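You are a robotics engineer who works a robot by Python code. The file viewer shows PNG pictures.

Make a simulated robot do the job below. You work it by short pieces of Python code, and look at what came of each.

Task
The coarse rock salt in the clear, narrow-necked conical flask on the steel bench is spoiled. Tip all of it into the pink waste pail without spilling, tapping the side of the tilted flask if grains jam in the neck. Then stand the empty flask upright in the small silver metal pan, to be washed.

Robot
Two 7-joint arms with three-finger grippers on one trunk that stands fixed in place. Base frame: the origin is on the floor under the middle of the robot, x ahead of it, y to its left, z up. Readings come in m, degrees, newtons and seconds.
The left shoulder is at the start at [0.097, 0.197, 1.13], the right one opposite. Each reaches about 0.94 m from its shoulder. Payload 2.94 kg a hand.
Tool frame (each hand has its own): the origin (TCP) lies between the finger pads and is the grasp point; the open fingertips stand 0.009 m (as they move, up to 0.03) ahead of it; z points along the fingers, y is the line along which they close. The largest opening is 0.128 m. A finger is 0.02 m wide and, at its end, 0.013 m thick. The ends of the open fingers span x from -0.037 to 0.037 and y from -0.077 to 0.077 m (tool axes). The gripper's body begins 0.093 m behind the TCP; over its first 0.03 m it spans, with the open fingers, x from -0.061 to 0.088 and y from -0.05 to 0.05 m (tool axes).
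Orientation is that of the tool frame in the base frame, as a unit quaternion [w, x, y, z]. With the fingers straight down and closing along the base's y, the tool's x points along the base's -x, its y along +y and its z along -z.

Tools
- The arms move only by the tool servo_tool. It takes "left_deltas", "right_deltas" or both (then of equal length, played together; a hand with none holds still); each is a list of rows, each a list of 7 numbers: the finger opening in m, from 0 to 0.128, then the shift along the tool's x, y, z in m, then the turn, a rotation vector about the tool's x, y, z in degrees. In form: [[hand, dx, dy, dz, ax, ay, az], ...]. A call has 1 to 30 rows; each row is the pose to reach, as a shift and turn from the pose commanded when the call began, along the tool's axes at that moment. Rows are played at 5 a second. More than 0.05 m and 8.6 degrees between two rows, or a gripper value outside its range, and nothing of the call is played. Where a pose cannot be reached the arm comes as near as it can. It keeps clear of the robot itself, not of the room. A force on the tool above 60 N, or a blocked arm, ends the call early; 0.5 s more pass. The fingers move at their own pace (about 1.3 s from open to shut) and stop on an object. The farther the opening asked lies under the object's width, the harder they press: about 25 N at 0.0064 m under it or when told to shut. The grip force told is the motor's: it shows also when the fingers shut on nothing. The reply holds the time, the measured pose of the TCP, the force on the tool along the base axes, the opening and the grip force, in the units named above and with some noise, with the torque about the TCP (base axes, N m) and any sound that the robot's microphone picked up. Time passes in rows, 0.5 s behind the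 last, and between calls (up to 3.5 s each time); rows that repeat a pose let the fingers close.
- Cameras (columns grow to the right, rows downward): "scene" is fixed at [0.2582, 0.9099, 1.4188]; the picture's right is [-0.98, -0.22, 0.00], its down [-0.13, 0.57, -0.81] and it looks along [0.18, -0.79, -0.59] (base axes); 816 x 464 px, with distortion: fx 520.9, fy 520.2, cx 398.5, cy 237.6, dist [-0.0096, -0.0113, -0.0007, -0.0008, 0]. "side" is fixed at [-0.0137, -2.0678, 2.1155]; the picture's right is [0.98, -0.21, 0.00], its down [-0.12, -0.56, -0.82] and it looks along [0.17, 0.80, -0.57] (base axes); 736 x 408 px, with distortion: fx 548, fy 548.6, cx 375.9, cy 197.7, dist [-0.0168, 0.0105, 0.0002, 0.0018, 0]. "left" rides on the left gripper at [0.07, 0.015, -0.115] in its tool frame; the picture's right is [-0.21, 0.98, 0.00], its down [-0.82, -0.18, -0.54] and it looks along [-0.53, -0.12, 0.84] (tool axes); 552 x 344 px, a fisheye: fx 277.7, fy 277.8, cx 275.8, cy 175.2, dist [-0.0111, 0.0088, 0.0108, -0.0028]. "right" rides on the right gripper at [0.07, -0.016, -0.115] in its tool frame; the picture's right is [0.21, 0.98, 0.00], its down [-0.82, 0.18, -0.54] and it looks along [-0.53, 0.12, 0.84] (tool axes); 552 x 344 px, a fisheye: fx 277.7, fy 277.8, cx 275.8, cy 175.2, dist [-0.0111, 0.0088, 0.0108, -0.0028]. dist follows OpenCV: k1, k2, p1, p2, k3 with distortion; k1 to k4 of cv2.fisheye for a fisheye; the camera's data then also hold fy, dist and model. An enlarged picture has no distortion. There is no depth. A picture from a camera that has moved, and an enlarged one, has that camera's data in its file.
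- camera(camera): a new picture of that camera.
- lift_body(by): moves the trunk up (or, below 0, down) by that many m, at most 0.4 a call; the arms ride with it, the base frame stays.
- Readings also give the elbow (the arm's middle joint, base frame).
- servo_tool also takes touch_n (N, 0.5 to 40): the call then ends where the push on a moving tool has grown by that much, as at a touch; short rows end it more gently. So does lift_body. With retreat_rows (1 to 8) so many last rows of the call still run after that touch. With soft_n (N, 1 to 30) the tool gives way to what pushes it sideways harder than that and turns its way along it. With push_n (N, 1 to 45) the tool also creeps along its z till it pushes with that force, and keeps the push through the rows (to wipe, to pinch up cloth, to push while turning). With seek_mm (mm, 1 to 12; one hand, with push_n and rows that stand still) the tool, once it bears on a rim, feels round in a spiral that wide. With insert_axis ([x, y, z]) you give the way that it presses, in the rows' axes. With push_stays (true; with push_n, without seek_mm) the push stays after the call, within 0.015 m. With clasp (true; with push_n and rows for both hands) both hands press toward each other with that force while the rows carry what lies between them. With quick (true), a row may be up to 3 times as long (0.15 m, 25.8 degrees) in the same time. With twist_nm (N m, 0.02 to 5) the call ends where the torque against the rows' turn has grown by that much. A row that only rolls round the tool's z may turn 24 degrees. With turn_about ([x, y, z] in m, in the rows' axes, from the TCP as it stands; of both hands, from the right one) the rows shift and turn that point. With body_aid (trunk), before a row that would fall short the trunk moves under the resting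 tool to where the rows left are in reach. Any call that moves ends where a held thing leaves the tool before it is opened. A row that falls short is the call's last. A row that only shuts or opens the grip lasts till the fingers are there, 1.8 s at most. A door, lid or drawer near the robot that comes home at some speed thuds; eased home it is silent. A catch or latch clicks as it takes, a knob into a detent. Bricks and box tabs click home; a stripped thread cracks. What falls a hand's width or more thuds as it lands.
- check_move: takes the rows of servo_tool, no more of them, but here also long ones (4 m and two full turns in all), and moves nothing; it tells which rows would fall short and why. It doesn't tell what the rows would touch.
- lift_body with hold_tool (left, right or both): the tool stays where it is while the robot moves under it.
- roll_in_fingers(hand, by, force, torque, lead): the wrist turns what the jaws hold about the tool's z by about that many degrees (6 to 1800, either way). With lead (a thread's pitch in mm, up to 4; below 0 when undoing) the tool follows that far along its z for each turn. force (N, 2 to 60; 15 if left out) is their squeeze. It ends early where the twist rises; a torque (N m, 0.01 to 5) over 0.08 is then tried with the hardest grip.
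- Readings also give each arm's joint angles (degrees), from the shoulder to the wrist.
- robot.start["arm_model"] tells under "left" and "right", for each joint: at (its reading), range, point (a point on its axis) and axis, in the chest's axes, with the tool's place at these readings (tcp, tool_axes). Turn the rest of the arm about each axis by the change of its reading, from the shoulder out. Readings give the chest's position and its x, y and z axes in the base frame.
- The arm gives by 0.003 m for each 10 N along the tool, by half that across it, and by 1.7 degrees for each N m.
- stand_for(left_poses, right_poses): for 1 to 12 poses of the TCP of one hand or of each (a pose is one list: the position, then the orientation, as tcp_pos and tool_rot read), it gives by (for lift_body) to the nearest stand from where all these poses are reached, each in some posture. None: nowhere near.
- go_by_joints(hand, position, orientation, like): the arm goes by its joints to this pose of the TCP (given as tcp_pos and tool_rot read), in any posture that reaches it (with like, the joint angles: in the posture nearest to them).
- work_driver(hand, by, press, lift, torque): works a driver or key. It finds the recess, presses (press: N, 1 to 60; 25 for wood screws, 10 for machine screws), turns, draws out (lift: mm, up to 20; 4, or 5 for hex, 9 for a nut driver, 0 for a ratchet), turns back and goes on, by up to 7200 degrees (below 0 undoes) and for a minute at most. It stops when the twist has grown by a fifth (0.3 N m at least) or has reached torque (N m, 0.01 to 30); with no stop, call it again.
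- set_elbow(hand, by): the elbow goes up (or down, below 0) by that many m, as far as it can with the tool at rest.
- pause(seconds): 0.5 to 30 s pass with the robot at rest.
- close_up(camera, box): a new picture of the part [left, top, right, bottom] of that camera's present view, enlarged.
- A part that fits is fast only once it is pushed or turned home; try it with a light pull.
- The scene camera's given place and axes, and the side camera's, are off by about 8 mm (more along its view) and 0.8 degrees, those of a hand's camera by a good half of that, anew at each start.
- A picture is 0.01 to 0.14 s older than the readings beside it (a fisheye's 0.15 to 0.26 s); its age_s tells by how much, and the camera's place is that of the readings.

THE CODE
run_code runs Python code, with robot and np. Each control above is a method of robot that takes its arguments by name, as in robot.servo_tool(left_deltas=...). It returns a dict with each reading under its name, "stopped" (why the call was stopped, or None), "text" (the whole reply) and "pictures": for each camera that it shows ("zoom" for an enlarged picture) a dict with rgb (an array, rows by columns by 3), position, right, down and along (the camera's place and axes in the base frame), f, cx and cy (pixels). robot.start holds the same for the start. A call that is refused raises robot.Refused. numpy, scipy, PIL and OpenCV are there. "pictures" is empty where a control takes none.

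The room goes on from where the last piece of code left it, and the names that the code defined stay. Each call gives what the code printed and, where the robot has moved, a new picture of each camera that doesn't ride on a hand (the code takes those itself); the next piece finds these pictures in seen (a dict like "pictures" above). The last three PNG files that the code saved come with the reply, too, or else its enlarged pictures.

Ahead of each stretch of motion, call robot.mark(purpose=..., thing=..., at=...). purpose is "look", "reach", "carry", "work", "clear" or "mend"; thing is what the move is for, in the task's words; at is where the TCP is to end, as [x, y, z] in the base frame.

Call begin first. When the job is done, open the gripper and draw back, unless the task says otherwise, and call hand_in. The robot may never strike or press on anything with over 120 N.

Request:
begin()

```text
The code runs in /workdir/runs/start0.
time: 0.0
left_tcp_pos: [0.4274, 0.3261, 1.2195]
left_tool_rot: [0.0, 0.0, 1.0, 0.0]
left_wrist_force: [-0.4, 0.5, -0.8]
left_torque: [0.02, 0.0, 0.02]
left_opening: 0.128
left_gripper_force: 0.0
left_joint angles: [43.1, 126.9, 18.5, 103.9, 131.7, -105.7, 34.6]
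left_elbow: [0.1528, 0.4857, 1.3452]
right_tcp_pos: [0.6231, -0.0873, 1.137]
right_tool_rot: [0.0, 0.0, 1.0, 0.0]
right_wrist_force: [-0.2, 0.1, -0.2]
right_torque: [-0.01, 0.03, -0.01]
right_opening: 0.1283
right_gripper_force: 0.0
right_joint angles: [126.6, 56.8, -58.4, 83.5, -80.0, 113.1, -121.1]
right_elbow: [0.4398, -0.3346, 1.2416]
trunk travel left (down, up): [-0.35, 0.197]
chest position: [0.0644, -0.0001, 1.1442]
chest axes: [[0.8479, 0.0, -0.5302], [0.0, 1.0, 0.0], [0.5302, 0.0, 0.8479]]
at 0 s; pictures: scene, side
```

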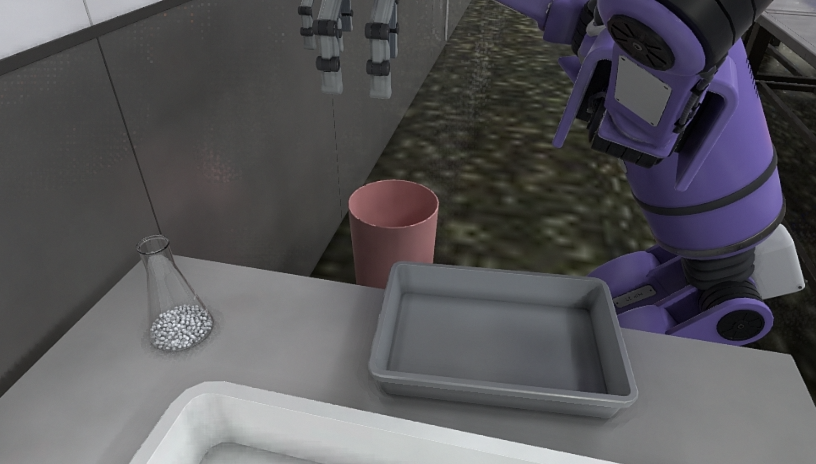

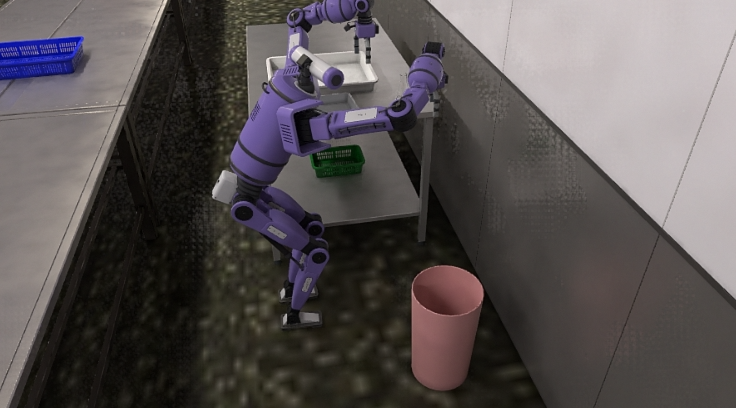

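```python
import numpy as np, cv2
from PIL import Image
print(robot.start.keys())
print(robot.start['arm_model'])
for k,v in robot.start['pictures'].items():
    print(k,{a:b for a,b in v.items() if a!='rgb'})
r=robot.close_up(camera='scene',box=[110,220,250,370]); z1=r['pictures']['zoom']
print({a:b for a,b in z1.items() if a!='rgb'}, z1['rgb'].shape)
r=robot.close_up(camera='side',box=[230,10,470,200]); z2=r['pictures']['zoom']
r=robot.close_up(camera='scene',box=[330,160,660,430]); z3=r['pictures']['zoom']
```

```text
dict_keys(['stopped', 'text', 'time', 'left_tcp_pos', 'left_tool_rot', 'left_wrist_force', 'left_torque', 'left_opening', 'left_gripper_force', 'left_joint angles', 'left_elbow', 'right_tcp_pos', 'right_tool_rot', 'right_wrist_force', 'right_torque', 'right_opening', 'right_gripper_force', 'right_joint angles', 'right_elbow', 'trunk travel left (down, up)', 'chest position', 'chest axes', 'pictures', 'arm_model'])
{'left': {'at': [43.13, 126.92, 18.5, 103.88, 131.74, -105.65, 34.57], 'range': [[-66.0, 170.0], [-23.0, 147.0], [-147.0, 147.0], [2.0, 144.0], [-164.0, 164.0], [-115.0, 115.0], [-172.0, 172.0]], 'point': [[0.02, 0.1256, 0.0], [0.0348, 0.1969, 0.0056], [0.0095, 0.2871, 0.0617], [-0.034, 0.4865, 0.2174], [0.0195, 0.4501, 0.3088], [0.1404, 0.3253, 0.4572], [0.1696, 0.3254, 0.4106]], 'axis': [[0.0, -0.9553, -0.2955], [0.7298, -0.202, 0.6531], [0.2309, -0.8264, -0.5136], [0.8418, 0.4344, -0.3205], [-0.5291, 0.5462, -0.6494], [-0.4806, -0.8236, -0.3011], [-0.5307, -0.0002, 0.8476]], 'slides': [False, False, False, False, False, False, False], 'tcp': [0.2667, 0.3254, 0.2555], 'tool_axes': [[-0.8476, -0.0004, -0.5307], [-0.0005, 1.0, 0.0], [0.5307, 0.0002, -0.8476]]}, 'right': {'at': [126.57, 56.82, -58.43, 83.46, -80.02, 113.13, -121.11], 'range': [[-66.0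, 170.0], [-23.0, 147.0], [-147.0, 147.0], [2.0, 144.0], [-164.0, 164.0], [-115.0, 115.0], [-172.0, 172.0]], 'point': [[0.02, -0.1256, 0.0], [0.0373, -0.1884, 0.0329], [0.1049, -0.2402, 0.1013], [0.2664, -0.3344, 0.2772], [0.306, -0.2675, 0.3578], [0.3504, -0.0875, 0.4915], [0.3796, -0.0875, 0.4448]], 'axis': [[0.0, -0.9553, 0.2955], [0.5958, -0.2373, -0.7673], [0.6186, -0.4737, 0.6269], [-0.7758, -0.2418, 0.5828], [0.1941, 0.7874, 0.5851], [-0.7258, 0.5165, -0.4543], [0.5307, 0.0001, -0.8476]], 'slides': [False, False, False, False, False, False, False], 'tcp': [0.4767, -0.0875, 0.2897], 'tool_axes': [[-0.8476, -0.0001, -0.5307], [-0.0002, 1.0, 0.0001], [0.5307, 0.0001, -0.8476]]}}
scene {'position': array([0.2582, 0.9099, 1.4188]), 'right': array([-0.9752, -0.2214,  0.    ]), 'down': array([-0.1301,  0.573 , -0.8091]), 'along': array([ 0.1792, -0.789 , -0.5876]), 'f': 520.9, 'cx': 398.5, 'cy': 237.6, 'fy': 520.2, 'dist': array([-0.0096, -0.0113, -0.0007, -0.0008,  0.    ]), 'model': 'radial', 'age_s': 0.097}
right {'position': array([ 0.5521, -0.1038,  1.252 ]), 'right': array([-2.162e-01,  9.764e-01,  6.000e-04]), 'down': array([0.8208, 0.1815, 0.5415]), 'along': array([ 0.5286,  0.1175, -0.8407]), 'f': 277.7, 'cx': 275.8, 'cy': 175.2, 'fy': 277.8, 'dist': array([-0.0111,  0.0088,  0.0108, -0.0028]), 'model': 'fisheye', 'age_s': 0.227}
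left {'position': array([0.3568, 0.3414, 1.3351]), 'right': array([2.140e-01, 9.768e-01, 8.000e-04]), 'down': array([ 0.8217, -0.1805,  0.5406]), 'along': array([ 0.5282, -0.1151, -0.8413]), 'f': 277.7, 'cx': 275.8, 'cy': 175.2, 'fy': 277.8, 'dist': array([-0.0111,  0.0088,  0.0108, -0.0028]), 'model': 'fisheye', 'age_s': 0.209}
side {'position': array([-0.0137, -2.0678,  2.1155]), 'right': array([ 0.9784, -0.2066,  0.    ]), 'down': array([-0.1178, -0.5578, -0.8215]), 'along': array([ 0.1697,  0.8038, -0.5701]), 'f': 548.0, 'cx': 375.9, 'cy': 197.7, 'fy': 548.6, 'dist': array([-0.0168,  0.0105,  0.0002,  0.0018,  0.    ]), 'model': 'radial', 'age_s': 0.051}
{'position': array([0.2582, 0.9099, 1.4188]), 'right': array([-0.9752, -0.2214,  0.    ]), 'down': array([-0.1301,  0.573 , -0.8091]), 'along': array([ 0.1792, -0.789 , -0.5876]), 'f': 1583.9, 'cx': 1074.1, 'cy': 53.4, 'age_s': 0.097} (459, 816, 3)
at 0 s; pictures: 002_zoom.png, 003_zoom.png, 004_zoom.png
```

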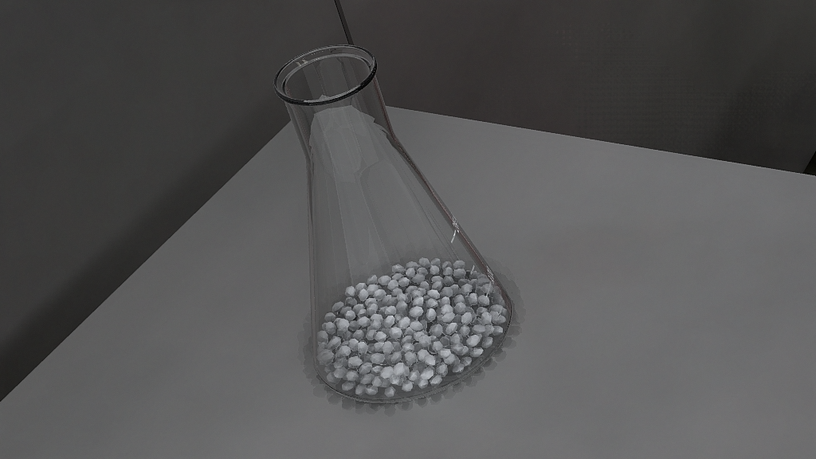

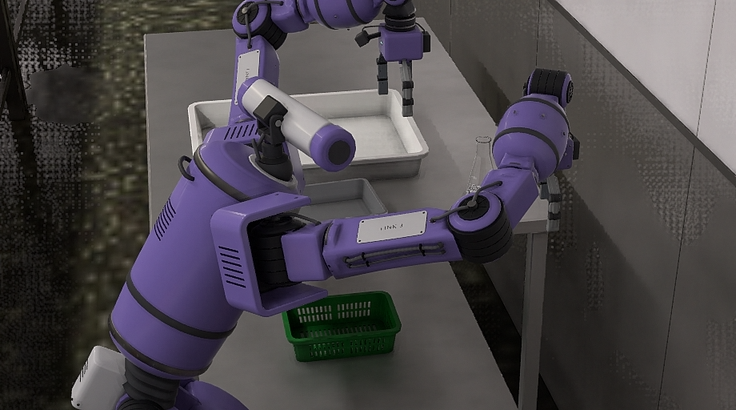

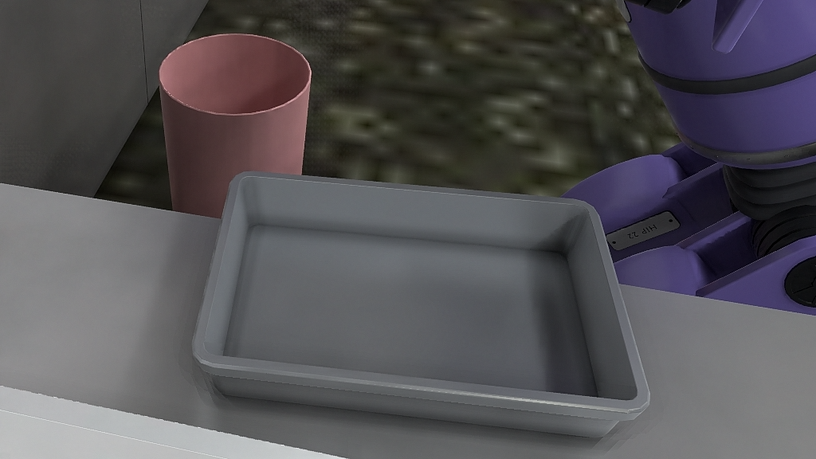

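```python
L=robot.camera(camera='left')['pictures']['left']; R=robot.camera(camera='right')['pictures']['right']
Image.fromarray(np.vstack([L['rgb'],R['rgb']])).resize((1104,1376),Image.LANCZOS).save('hands.png')
z4=robot.close_up(camera='side',box=[360,50,440,130])['pictures']['zoom']
Image.fromarray(z4['rgb']).save('z4.png')
z5=robot.close_up(camera='side',box=[370,250,530,400])['pictures']['zoom']
Image.fromarray(z5['rgb']).save('z5.png')
```

```text
at 0 s; pictures: hands.png, z4.png, z5.png
```

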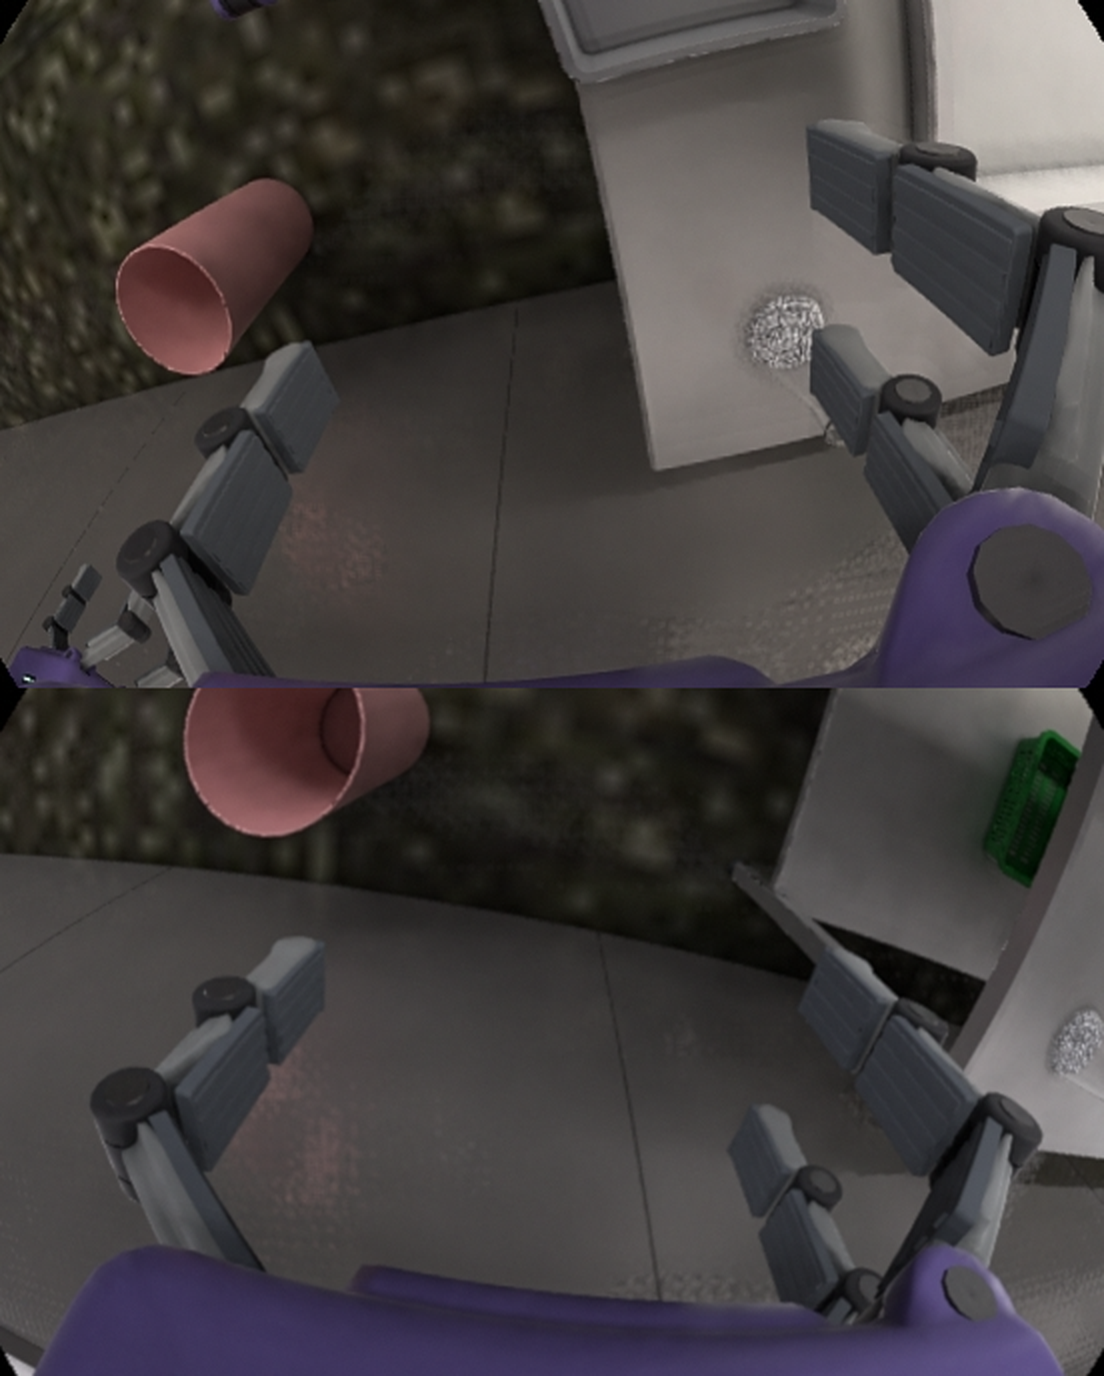

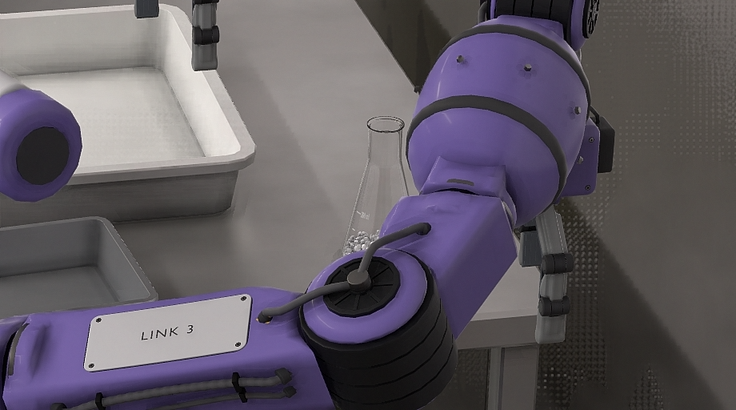

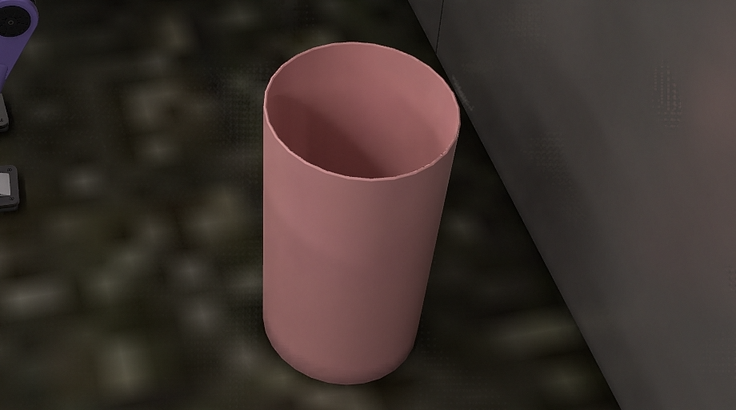

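```python
from scipy.spatial.transform import Rotation as Rot
from scipy.optimize import least_squares
def KD(c):
    K=np.array([[c['f'],0,c['cx']],[0,c.get('fy',c['f']),c['cy']],[0,0,1.]])
    return K
def ray(c,u,v):
    K=KD(c); p=np.array([[[u,v]]],float)
    if c.get('model')=='fisheye': x,y=cv2.fisheye.undistortPoints(p,K,np.array(c['dist']))[0,0]
    elif 'dist' in c: x,y=cv2.undistortPoints(p,K,np.array(c['dist']))[0,0]
    else: x,y=(u-c['cx'])/c['f'],(v-c['cy'])/c['f']
    d=np.array(c['along'])+x*np.array(c['right'])+y*np.array(c['down'])
    return np.array(c['position']),d/np.linalg.norm(d)
def proj(c,P):
    P=np.atleast_2d(P)-np.array(c['position'])
    Q=np.stack([P@c['right'],P@c['down'],P@c['along']],1)
    K=KD(c)
    if c.get('model')=='fisheye':
        r=np.hypot(Q[:,0],Q[:,1]); th=np.arctan2(r,Q[:,2]); k=c['dist']
        thd=th*(1+k[0]*th**2+k[1]*th**4+k[2]*th**6+k[3]*th**8)
        s=thd/np.maximum(r,1e-9)
        return np.stack([K[0,0]*Q[:,0]*s+K[0,2],K[1,1]*Q[:,1]*s+K[1,2]],1)
    d=np.array(c['dist']) if 'dist' in c else np.zeros(5)
    return cv2.projectPoints(Q.reshape(-1,1,3),np.zeros(3),np.zeros(3),K,d)[0].reshape(-1,2)
def tri(*obs):
    A=np.zeros((3,3));b=np.zeros(3); rs=[]
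    for c,u,v in obs:
        o,d=ray(c,u,v); M=np.eye(3)-np.outer(d,d); A+=M; b+=M@o; rs.append((o,M))
    P=np.linalg.solve(A,b)
    return P.round(4),[round(float(np.linalg.norm(M@(P-o))),4) for o,M in rs]
def onz(c,u,v,z):
    o,d=ray(c,u,v); return (o+d*(z-o[2])/d[2]).round(4)
S=robot.start['pictures']['scene']; SD=robot.start['pictures']['side']
print('mouth',tri((z1,326,74),(z4,385,124)))
print('salt',tri((z1,412,325),(L,787/2,331/2),(R,1078/2,(1043-688)/2)))
print('pail rim',tri((z3,235,74),(z5,362,110),(L,175/2,309/2)))
print('bench corner',tri((S,153,251),(L,653/2,470/2)))
print('pan corner',tri((z3,236,174),(L,580/2,80/2)))
for u,v in [(264,103),(460,118),(362,42),(362,180)]:
    print(onz(z5,u,v,0.52))
```

```text
mouth (array([0.6638, 0.483 , 1.0441]), [0.004, 0.004])
salt (array([0.6483, 0.4992, 0.9144]), [0.0036, 0.0051, 0.004])
pail rim (array([ 0.6146, -0.5079,  0.4946]), [0.0167, 0.0071, 0.0112])
bench corner (array([0.785 , 0.3576, 0.919 ]), [0.0031, 0.0031])
pan corner (array([0.3913, 0.3531, 0.9592]), [0.0001, 0.0001])
[ 0.4716 -0.4871  0.52  ]
[ 0.7503 -0.5784  0.52  ]
[ 0.6596 -0.3863  0.52  ]
[ 0.5681 -0.6668  0.52  ]
at 0 s; pictures: none, as the robot has not moved
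```

```python
def zoom(cam,box,name=None,gain=1.0):
    z=robot.close_up(camera=cam,box=box)['pictures']['zoom']
    if name:
        im=np.clip(z['rgb'].astype(float)*gain,0,255).astype(np.uint8)
        Image.fromarray(im).save(name)
    return z
zl=zoom('left',[350,125,450,235],'a.png')
zr=zoom('right',[480,130,552,230],'b.png')
zl2=zoom('left',[30,70,190,200],'c.png')
for z in (zl,zr,zl2): print({a:b for a,b in z.items() if a!='rgb'}, z['rgb'].shape)
```

```text
{'position': array([0.3568, 0.3414, 1.3351]), 'right': array([2.140e-01, 9.768e-01, 8.000e-04]), 'down': array([ 0.8217, -0.1805,  0.5406]), 'along': array([ 0.5282, -0.1151, -0.8413]), 'f': 1181.7, 'cx': -324.1, 'cy': 250.7, 'age_s': 0.209} (552, 552, 3)
{'position': array([ 0.5521, -0.1038,  1.252 ]), 'right': array([-2.162e-01,  9.764e-01,  6.000e-04]), 'down': array([0.8208, 0.1815, 0.5415]), 'along': array([ 0.5286,  0.1175, -0.8407]), 'f': 853.1, 'cx': -774.1, 'cy': 252.2, 'age_s': 0.227} (552, 552, 3)
{'position': array([0.3568, 0.3414, 1.3351]), 'right': array([2.140e-01, 9.768e-01, 8.000e-04]), 'down': array([ 0.8217, -0.1805,  0.5406]), 'along': array([ 0.5282, -0.1151, -0.8413]), 'f': 557.2, 'cx': 730.2, 'cy': 397.6, 'age_s': 0.209} (552, 552, 3)
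at 0 s; pictures: a.png, b.png, c.png
```

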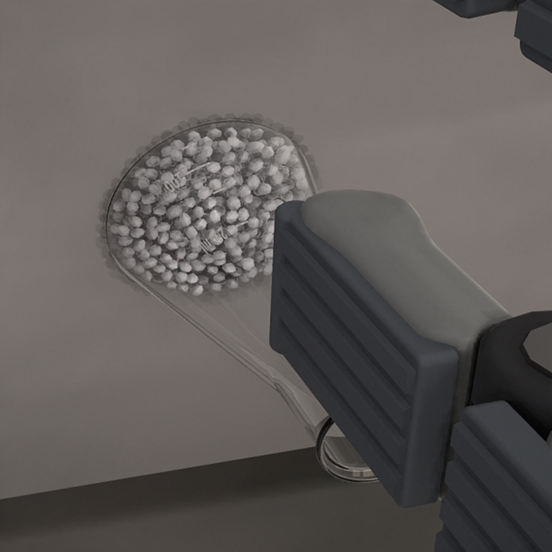

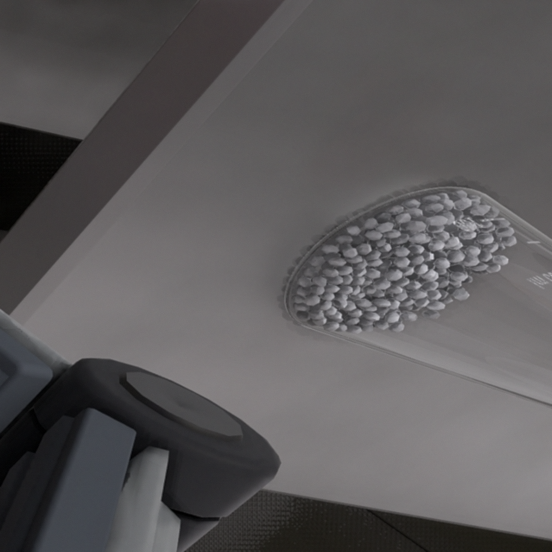

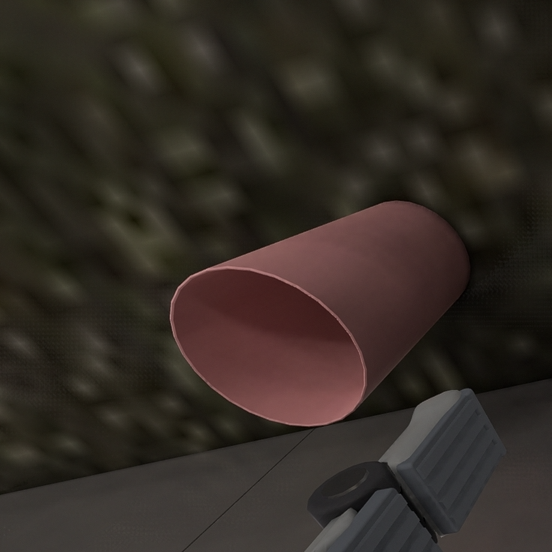

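```python
def fitcircle(obs,x0):
    def res(p):
        out=[]
        for c,pts in obs:
            t=np.linspace(0,2*np.pi,1500)
            C=np.stack([p[0]+p[3]*np.cos(t),p[1]+p[3]*np.sin(t),p[2]+0*t],1)
            uv=proj(c,C); dist=np.linalg.norm(np.array(p[:3])-c['position'])
            for q in pts:
                d=np.linalg.norm(uv-q,axis=1); i=d.argmin()
                a=uv[(i+1)%1500]-uv[i-1]; n=np.array([a[1],-a[0]]); n/=np.linalg.norm(n)+1e-12
                out.append((q-uv[i])@n/c['f'])
        return np.array(out)*1000
    s=least_squares(res,x0,diff_step=1e-4); return s.x.round(4),s.fun.round(1)
pl=[(zl2,[(171,312),(178,290),(215,267),(270,274),(330,308),(366,378),(345,417),(305,426),(240,410),(190,362)]),
    (z5,[(264,103),(460,118),(358,42),(365,180),(300,55),(430,63),(290,153),(430,166)]),
    (z3,[(160,72),(311,73),(235,34),(237,114),(185,43),(290,48),(185,103),(290,102)]),
    (R,[(185/2,(742-688)/2),(270/2,(836-688)/2),(364/2,(735-688)/2),(210/2,(805-688)/2),(338/2,(806-688)/2)])]
print(fitcircle(pl,[.61,-.51,.5,.14]))
print(fitcircle([pl[0],pl[3]],[.61,-.51,.5,.14]))
print(fitcircle([pl[1],pl[3]],[.61,-.51,.5,.14]))
print(fitcircle([pl[1],pl[2]],[.61,-.51,.5,.14]))
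fm=[(z1,[(274,84),(377,63),(334,44),(315,105),(290,58),(362,88)]),(z4,[(366,124),(404,124),(385,116),(385,132)]),(zl,[(315,445),(325,420),(330,472),(360,483)])]
print(fitcircle(fm,[.66,.49,1.04,.018]))
print(fitcircle([fm[0],fm[2]],[.66,.49,1.04,.018]))
fb=[(z1,[(317,365),(340,394),(385,404),(450,387),(500,345),(513,312)]),(zl,[(106,230),(120,182),(160,142),(220,121),(280,132),(305,165)]),(zr,[(285,300),(305,255),(350,220),(400,196),(450,187)])]
print(fitcircle(fb,[.65,.49,.91,.04]))
```

```text
(array([ 0.6196, -0.4968,  0.5082,  0.149 ]), array([ -1.7,   2.3,   4.5,   6.7,   3.7,   3.3,  -3.8,  -6.2, -11.9,
        -3.6,   1.3,  -2.1,   5.2,  -5.9,   6.7,   1.4,  -3.9,  -6.2,
        15.6, -13.4,   0. ,   0.7,   4.2,  -5.4,   8.4,  -7.4,  11. ,
        -0.6,  -5.1,  11.5, -10.4]))
(array([ 0.6151, -0.4731,  0.5373,  0.1435]), array([-0.4,  0.2, -2.2, -0.8, -3. ,  0.5, -0.9, -1.3, -6.6,  1. ,  3.1,
       -1.1,  6.6,  4.6, -2.9]))
(array([ 0.6252, -0.4967,  0.4886,  0.1487]), array([-0.4, -0.4, -0.5, -0.2,  0.6, -2.4, -0.6, -0.4, -2.1,  0.4,  2.2,
        3.3, -2.6]))
(array([ 0.6066, -0.5129,  0.5036,  0.1482]), array([ 5.1, -5.1, -1.8,  1.7,  1.9, -6.1,  4.2, -1.8,  5.5, -4.9,  1.5,
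       -1. ,  1.9,  0.7,  2.5, -3.9]))
(array([0.6449, 0.5015, 1.057 , 0.0189]), array([  3.1,  -1.3,  -1.6,  -0. ,  -1.2,  -0.9,  -2.8, -10.4,  -3.1,
        -7.5,   2. ,   0.3,   2.1,  -2.2]))
(array([0.6432, 0.5016, 1.0586, 0.0192]), array([ 2. ,  1.1, -0. , -1.1, -0.6, -0.7,  0.2, -0.7,  0.9, -2.3]))
(array([0.6524, 0.5004, 0.9054, 0.0411]), array([  7.2,  13.2,  10.2,   6.5,   0. ,  -8.3,  10.4,  10.4,   6.5,
         0.8,  -8.4, -11.9,  -6.5,  -7.3,  -4.3,  -3. ,   0.3]))
at 0 s; pictures: none, as the robot has not moved
```

```python
for z in (0.95,0.96):
    print('pan rim',z,[onz(z3,u,v,z) for u,v in [(232,170),(592,200),(655,416),(188,364)]])
print('pan floor',[onz(z3,u,v,0.908) for u,v in [(250,226),(567,252),(597,396),(224,356)]])
print('pan L',[onz(L,u/2,v/2,0.955) for u,v in [(578,84),(848,22)]])
print('bench edge',[onz(S,u,v,0.905) for u,v in [(153,251),(350,285),(790,355),(0,398)]],[onz(L,u/2,v/2,0.905) for u,v in [(653,470),(582,90),(820,438)]])
print('tub',[onz(S,u,v,0.99) for u,v in [(205,378),(610,463),(132,463)]])
print('wall',[onz(SD,u,v,0) for u,v in [(540,400),(480,296),(440,215)]],[onz(L,u/2,v/2,0) for u,v in [(610,283),(400,325),(100,402)]])
a=zoom('scene',[280,0,420,110],'a.png',1.4)
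b=zoom('side',[330,0,410,80],'b.png',1.4)
c=zoom('scene',[500,0,816,240],'c.png',1.4)
```

```text
pan rim 0.95 [array([0.3984, 0.3375, 0.95  ]), array([0.1015, 0.3105, 0.95  ]), array([0.0819, 0.5198, 0.95  ]), array([0.3789, 0.5454, 0.95  ])]
pan rim 0.96 [array([0.3954, 0.3497, 0.96  ]), array([0.1048, 0.3233, 0.96  ]), array([0.0857, 0.5281, 0.96  ]), array([0.3763, 0.5532, 0.96  ])]
pan floor [array([0.3779, 0.358 , 0.908 ]), array([0.1138, 0.331 , 0.908 ]), array([0.1033, 0.4763, 0.908 ]), array([0.366 , 0.4999, 0.908 ])]
pan L [array([0.3942, 0.3514, 0.955 ]), array([0.3721, 0.5517, 0.955 ])]
bench edge [array([0.7953, 0.3446, 0.905 ]), array([0.4588, 0.3535, 0.905 ]), array([-0.1361,  0.3605,  0.905 ]), array([0.804 , 0.6416, 0.905 ])] [array([0.8041, 0.3583, 0.905 ]), array([0.4044, 0.3547, 0.905 ]), array([0.8082, 0.5557, 0.905 ])]
tub [array([0.5277, 0.6167, 0.99  ]), array([0.1323, 0.6229, 0.99  ]), array([0.5427, 0.7162, 0.99  ])]
wall [array([ 1.0018, -0.7703,  0.    ]), array([ 0.9724, -0.1079,  0.    ]), array([0.9815, 0.6371, 0.    ])] [array([1.0194, 0.357 , 0.    ]), array([ 1.0184, -0.2446, -0.    ]), array([ 1.0454, -1.679 ,  0.    ])]
at 0 s; pictures: a.png, b.png, c.png
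```

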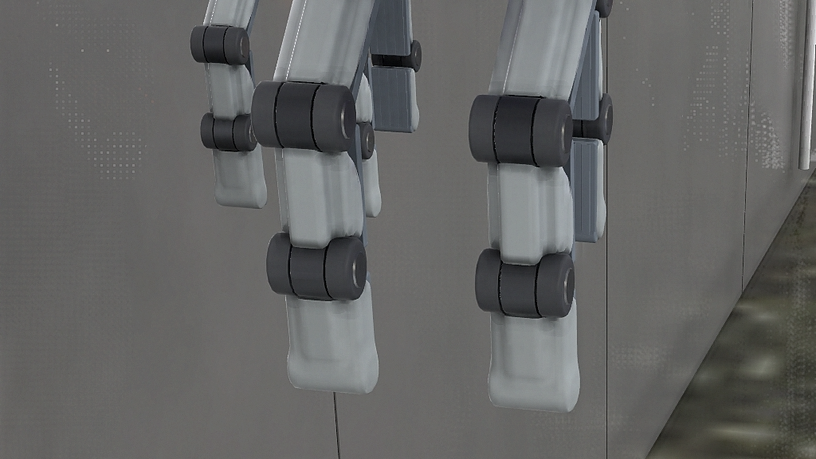

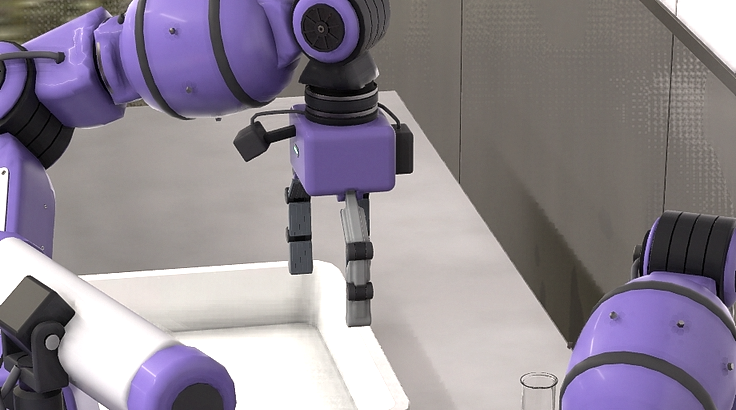

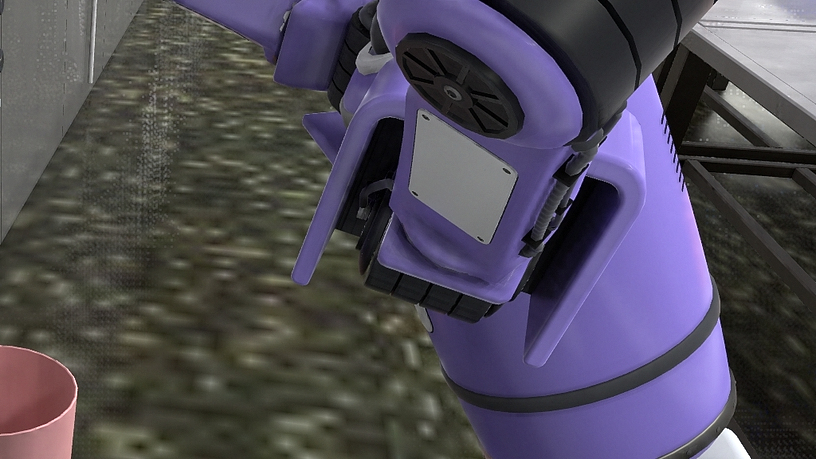

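```python
a=zoom('side',[230,10,450,140],'a.png',1.4)
b=zoom('side',[230,120,450,260],'b.png',1.4)
AM=robot.start['arm_model']
def q2R(q): return Rot.from_quat([q[1],q[2],q[3],q[0]]).as_matrix()
def R2q(R):
    x,y,z,w=Rot.from_matrix(R).as_quat(); return [float(w),float(x),float(y),float(z)]
def chest(r): return np.array(r['chest position']),np.array(r['chest axes']).T
def fk(h,q,ch):
    m=AM[h]; Rm=np.eye(3); t=np.zeros(3); pts=[]
    for i in range(7):
        p=np.array(m['point'][i]); a=np.array(m['axis'][i]); a=a/np.linalg.norm(a)
        pts.append(Rm@p+t)
        Ri=Rot.from_rotvec(a*np.radians(q[i]-m['at'][i])).as_matrix()
        t=Rm@(p-Ri@p)+t; Rm=Rm@Ri
    P=Rm@np.array(m['tcp'])+t; T=Rm@np.array(m['tool_axes']).T
    c,C=ch
    return c+C@P, C@T, np.array([c+C@p for p in pts])
ch0=chest(robot.start)
P,T,pts=fk('left',robot.start['left_joint angles'],ch0); print(P,T.round(3),pts.round(3))
def ik(h,P,T,ch,q0,w=0.0005):
    rg=np.array(AM[h]['range']); q0=np.clip(np.array(q0,float),rg[:,0]+1.01,rg[:,1]-1.01)
    def res(q):
        p,t,_=fk(h,q,ch)
        return np.r_[(p-P),0.2*Rot.from_matrix(t@T.T).as_rotvec(),w*np.radians(q-q0)]
    s=least_squares(res,q0,bounds=(rg[:,0]+1,rg[:,1]-1))
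    return s.x,np.linalg.norm(s.fun[:6])
def toolR(az,pitch,roll):
    # z toward azimuth az, pitched down by pitch; roll 0: tool x up
    az,pitch=np.radians([az,pitch])
    z=np.array([np.cos(az)*np.cos(pitch),np.sin(az)*np.cos(pitch),-np.sin(pitch)])
    x=np.array([np.cos(az)*np.sin(pitch),np.sin(az)*np.sin(pitch),np.cos(pitch)])
    return np.stack([x,np.cross(z,x),z],1)@Rot.from_euler('z',roll,degrees=True).as_matrix()
for az in (-30,-45,-60):
  for z in (0.65,0.72,0.8):
    out=[]
    for roll in (0,90,-90,160,-160):
        r=robot.stand_for(left_poses=[[0.59,-0.47,z]+R2q(toolR(az,10,roll))])
        out.append(r.get('by'))
    print(az,z,out)
print(r)
```

```text
[0.42589143 0.32555365 1.21913959] [[-1.    -0.001 -0.   ]
 [-0.001  1.     0.001]
 [ 0.     0.001 -1.   ]] [[0.081 0.126 1.134]
 [0.097 0.197 1.13 ]
 [0.105 0.287 1.191]
 [0.151 0.486 1.346]
 [0.245 0.45  1.396]
 [0.426 0.325 1.457]
 [0.426 0.325 1.402]]
-30 0.65 [-0.3, None, -0.3, None, -0.3]
-30 0.72 [-0.2, -0.3, -0.3, -0.3, -0.3]
-30 0.8 [-0.2, -0.2, -0.2, -0.2, -0.2]
-45 0.65 [-0.3, None, -0.3, -0.3, -0.3]
-45 0.72 [-0.2, -0.1, -0.2, -0.2, -0.2]
-45 0.8 [-0.2, -0.1, -0.2, -0.2, -0.2]
-60 0.65 [-0.3, -0.2, -0.3, -0.3, -0.3]
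-60 0.72 [-0.2, -0.2, -0.2, -0.2, -0.2]
-60 0.8 [-0.1, -0.2, -0.2, -0.2, -0.2]
{'stopped': None, 'text': 'by: -0.2', 'by': -0.2, 'pictures': {}}
at 0 s; pictures: scene, side, a.png, b.png
```

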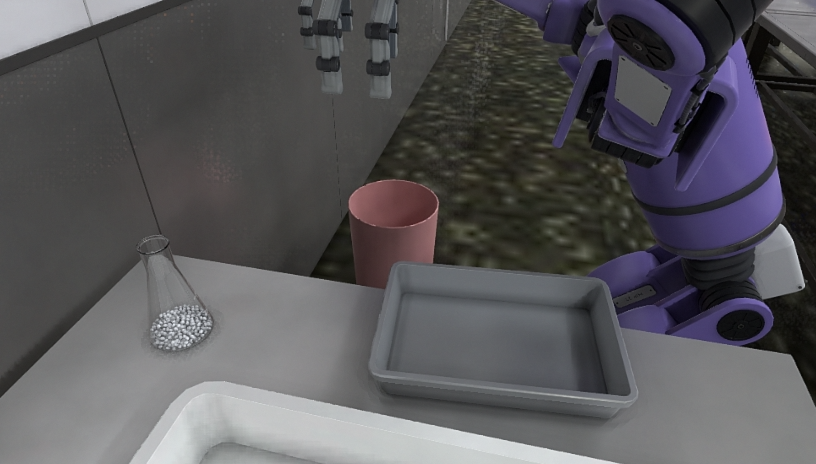

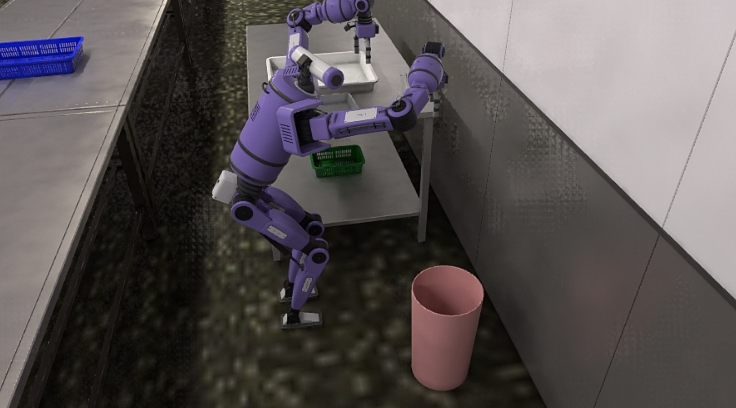

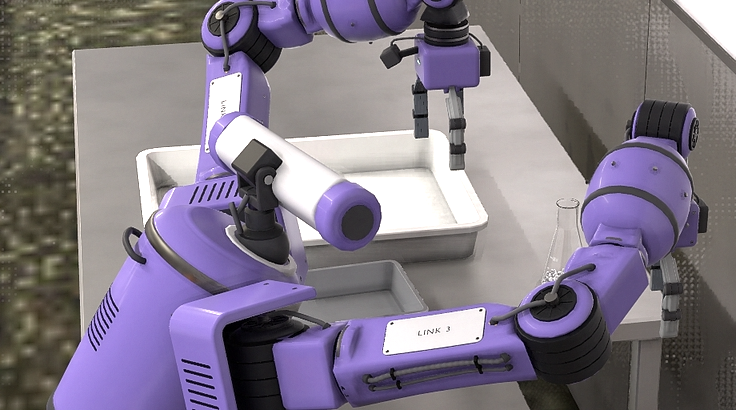

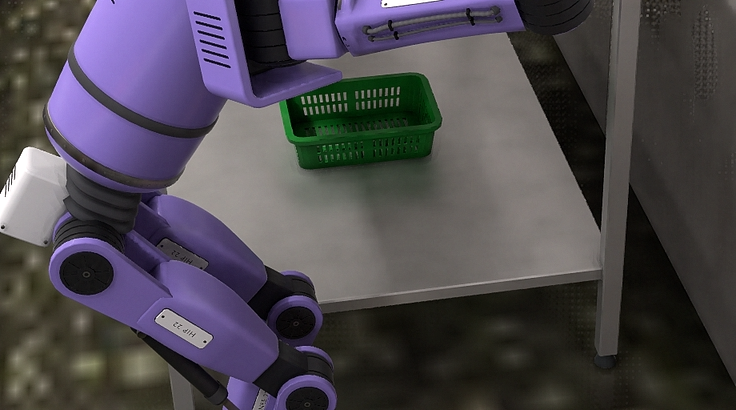

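```python
zf=zoom('scene',[125,228,235,360])
im=np.clip(zf['rgb'].astype(float)*2.0,0,255).astype(np.uint8)
im=cv2.resize(im,None,fx=2,fy=2,interpolation=cv2.INTER_CUBIC)
Image.fromarray(im).save('a.png')
zs=zoom('side',[385,68,420,104])
im2=np.clip((zs['rgb'].astype(float)-50)*2.5,0,255).astype(np.uint8)
im2=cv2.resize(im2,None,fx=2,fy=2,interpolation=cv2.INTER_CUBIC)
Image.fromarray(im2).save('b.png')
print(zf['f'],zs['f'])
```

```text
1801.3 6218.2
at 0 s; pictures: a.png, b.png
```

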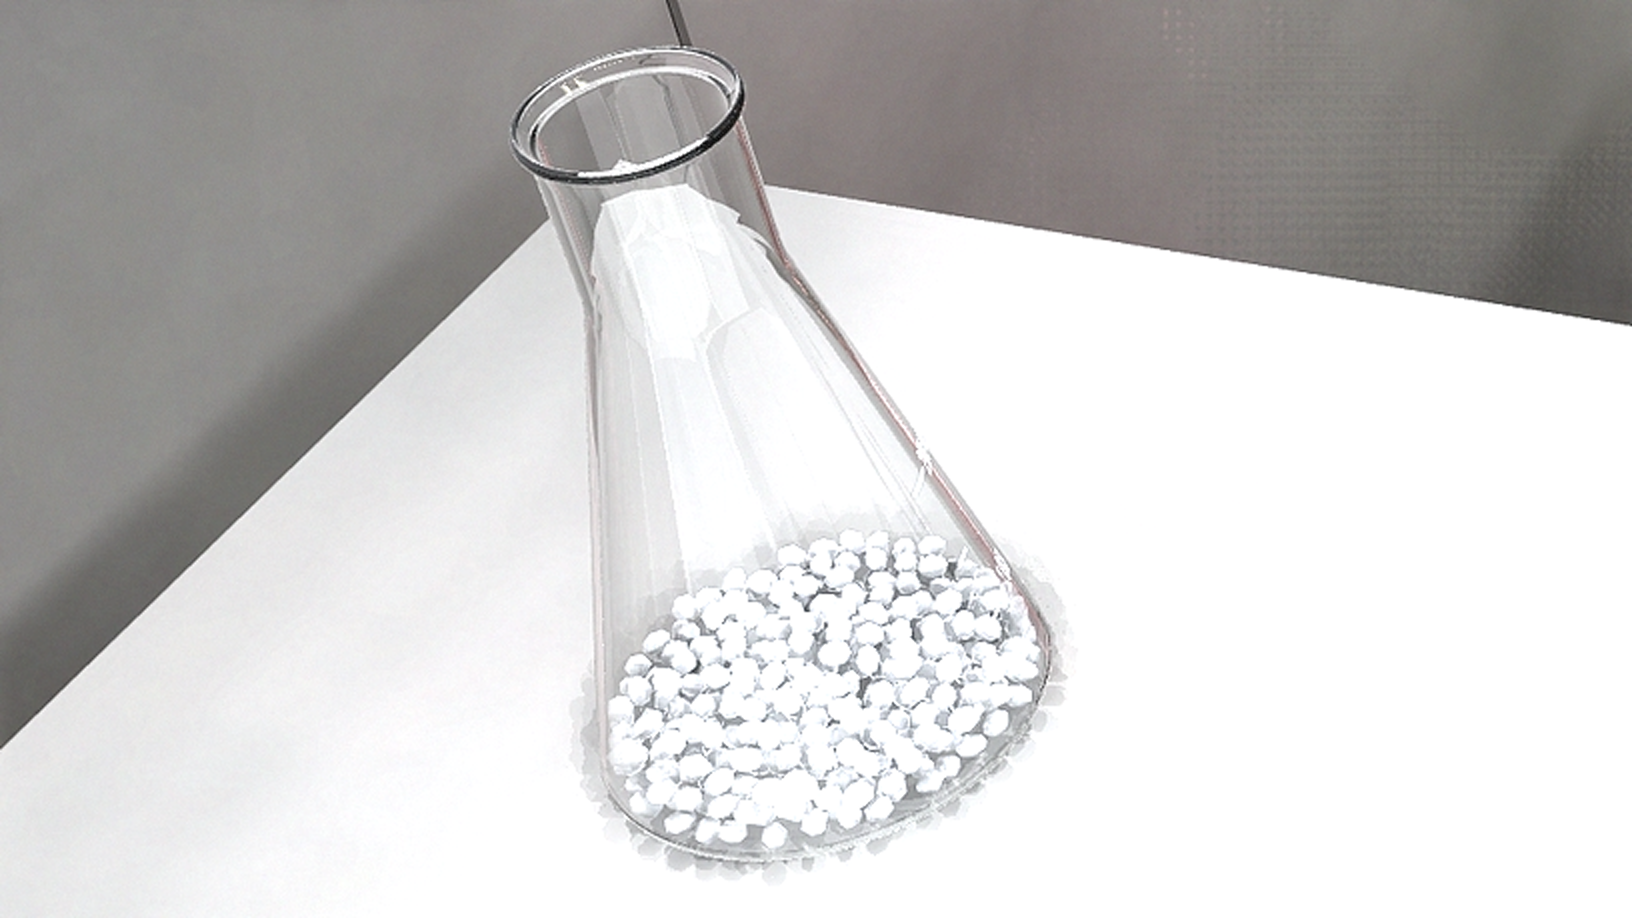

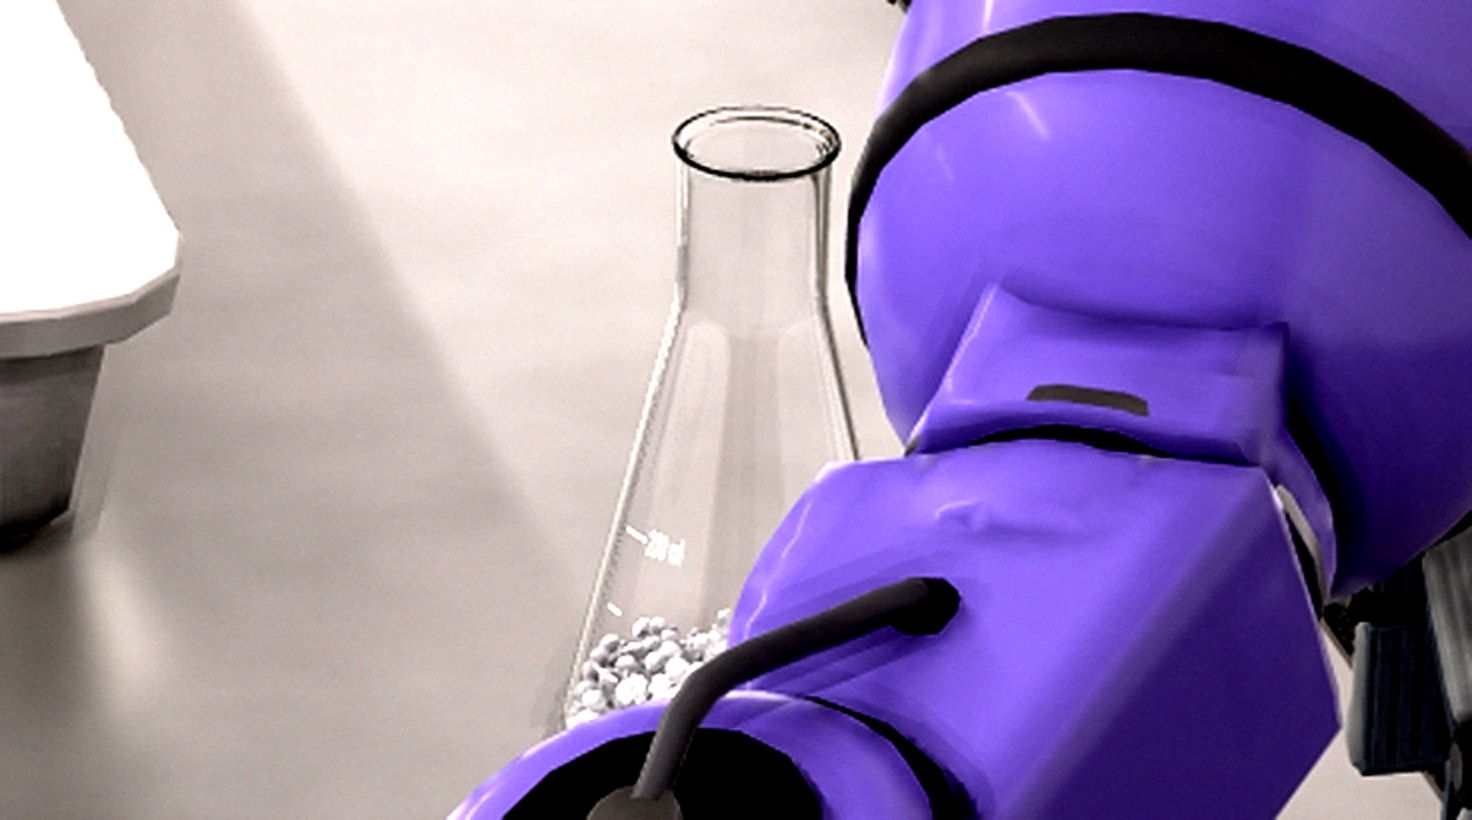

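```python
def pert(c,e):
    d=dict(c); Rm=Rot.from_rotvec(np.radians(e[3:6])).as_matrix()
    d['position']=np.array(c['position'])+e[:3]
    for k in ('right','down','along'): d[k]=Rm@np.array(c[k])
    return d
def h2(p): return [((u+.5)/2-.5,(v+.5)/2-.5) for u,v in p]
flobs=[ # cam index, picture, kind, points
 (0,zf,'lip',h2([(511,135),(746,92),(665,44),(590,184),(560,72),(690,160)])),
 (0,zf,'cone',h2([(584,330),(589,500),(596,700),(805,280),(900,415),(1010,565)])),
 (0,zf,'neck',h2([(545,205),(570,265),(755,150),(780,225)])),
 (0,zf,'base',h2([(625,818),(700,854),(780,862),(900,830),(1000,765),(1050,680)])),
 (1,zs,'lip',h2([(671,143),(841,143),(756,105),(756,181)])),
 (1,zs,'cone',h2([(668,330),(620,520),(570,690),(838,350),(860,450)])),
 (1,zs,'neck',h2([(677,200),(676,270),(832,200),(829,270)])),
 (2,zl,'lip',[(315,445),(325,420),(330,472),(360,483)]),
 (2,zl,'base',[(106,230),(120,182),(160,142),(220,121),(280,132),(305,165)]),
 (2,zl,'cone',[(135,283),(200,334),(265,385)]),
 (3,zr,'base',[(285,300),(305,255),(350,220),(400,196),(450,187)]),
 (3,zr,'cone',[(330,340),(450,376),(545,404),(500,205),(548,238)])]
def flres(p,obs,ncam,sig):
    x,y,z0,Rb,rn,hn,rl,H=p[:8]; out=[]
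    for ci,c,kind,pts in obs:
        cc=pert(c,p[8+6*ci:14+6*ci])
        for u,v in pts:
            o,d=ray(cc,u,v)
            if kind in('lip','base'):
                h,r=(H,rl) if kind=='lip' else (0.004,Rb-0.0005)
                P=o+d*(z0+h-o[2])/d[2]; e=np.hypot(P[0]-x,P[1]-y)-r
            else:
                hs=np.linspace(-0.05,0.2,1000); t=(z0+hs-o[2])/d[2]; P=o+t[:,None]*d
                r=rn if kind=='neck' else Rb+(rn-Rb)*(hs-0.006)/(hn-0.006)
                e=(np.hypot(P[:,0]-x,P[:,1]-y)-r).min()
            out.append(e/0.0005)
    for ci in range(ncam):
        e=p[8+6*ci:14+6*ci]; out+=list(e[:3]/sig[ci][0])+list(e[3:]/sig[ci][1])
    return np.array(out)
sig=[(0.006,0.5),(0.006,0.5),(0.003,0.3),(0.003,0.3)]
s=least_squares(flres,np.r_[.648,.501,.905,.042,.017,.11,.019,.145,np.zeros(24)],args=(flobs,4,sig),x_scale=np.r_[np.ones(8)*.001,np.tile([.003]*3+[.3]*3,4)])
print(s.x[:8].round(4)); print(s.x[8:].reshape(-1,6).round(4)); print(np.abs(s.fun).max())
print(np.sqrt(np.diag(np.linalg.inv(s.jac.T@s.jac)))[:8].round(4))
x,y,z0,Rb,rn,hn,rl,H=s.x[:8]; print('half angle',np.degrees(np.arctan((Rb-rn)/(hn-.006))))
```

```text
[0.6512 0.5024 0.8977 0.0422 0.0172 0.1081 0.0199 0.1475]
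[[-2.300e-03  8.800e-03  1.100e-03  1.904e-01  3.905e-01  3.054e-01]
 [ 1.100e-03  6.700e-03  8.800e-03  9.000e-03  5.586e-01  2.021e-01]
 [ 3.000e-04 -3.400e-03 -2.900e-03  1.427e-01  4.833e-01 -1.854e-01]
 [-0.000e+00 -4.000e-04  5.000e-04  2.300e-03  5.763e-01 -3.000e-03]]
4.339250354787723
[0.0033 0.0031 0.0039 0.0003 0.0002 0.0015 0.0002 0.0011]
half angle 13.727091777650319
at 0 s; pictures: none, as the robot has not moved
```

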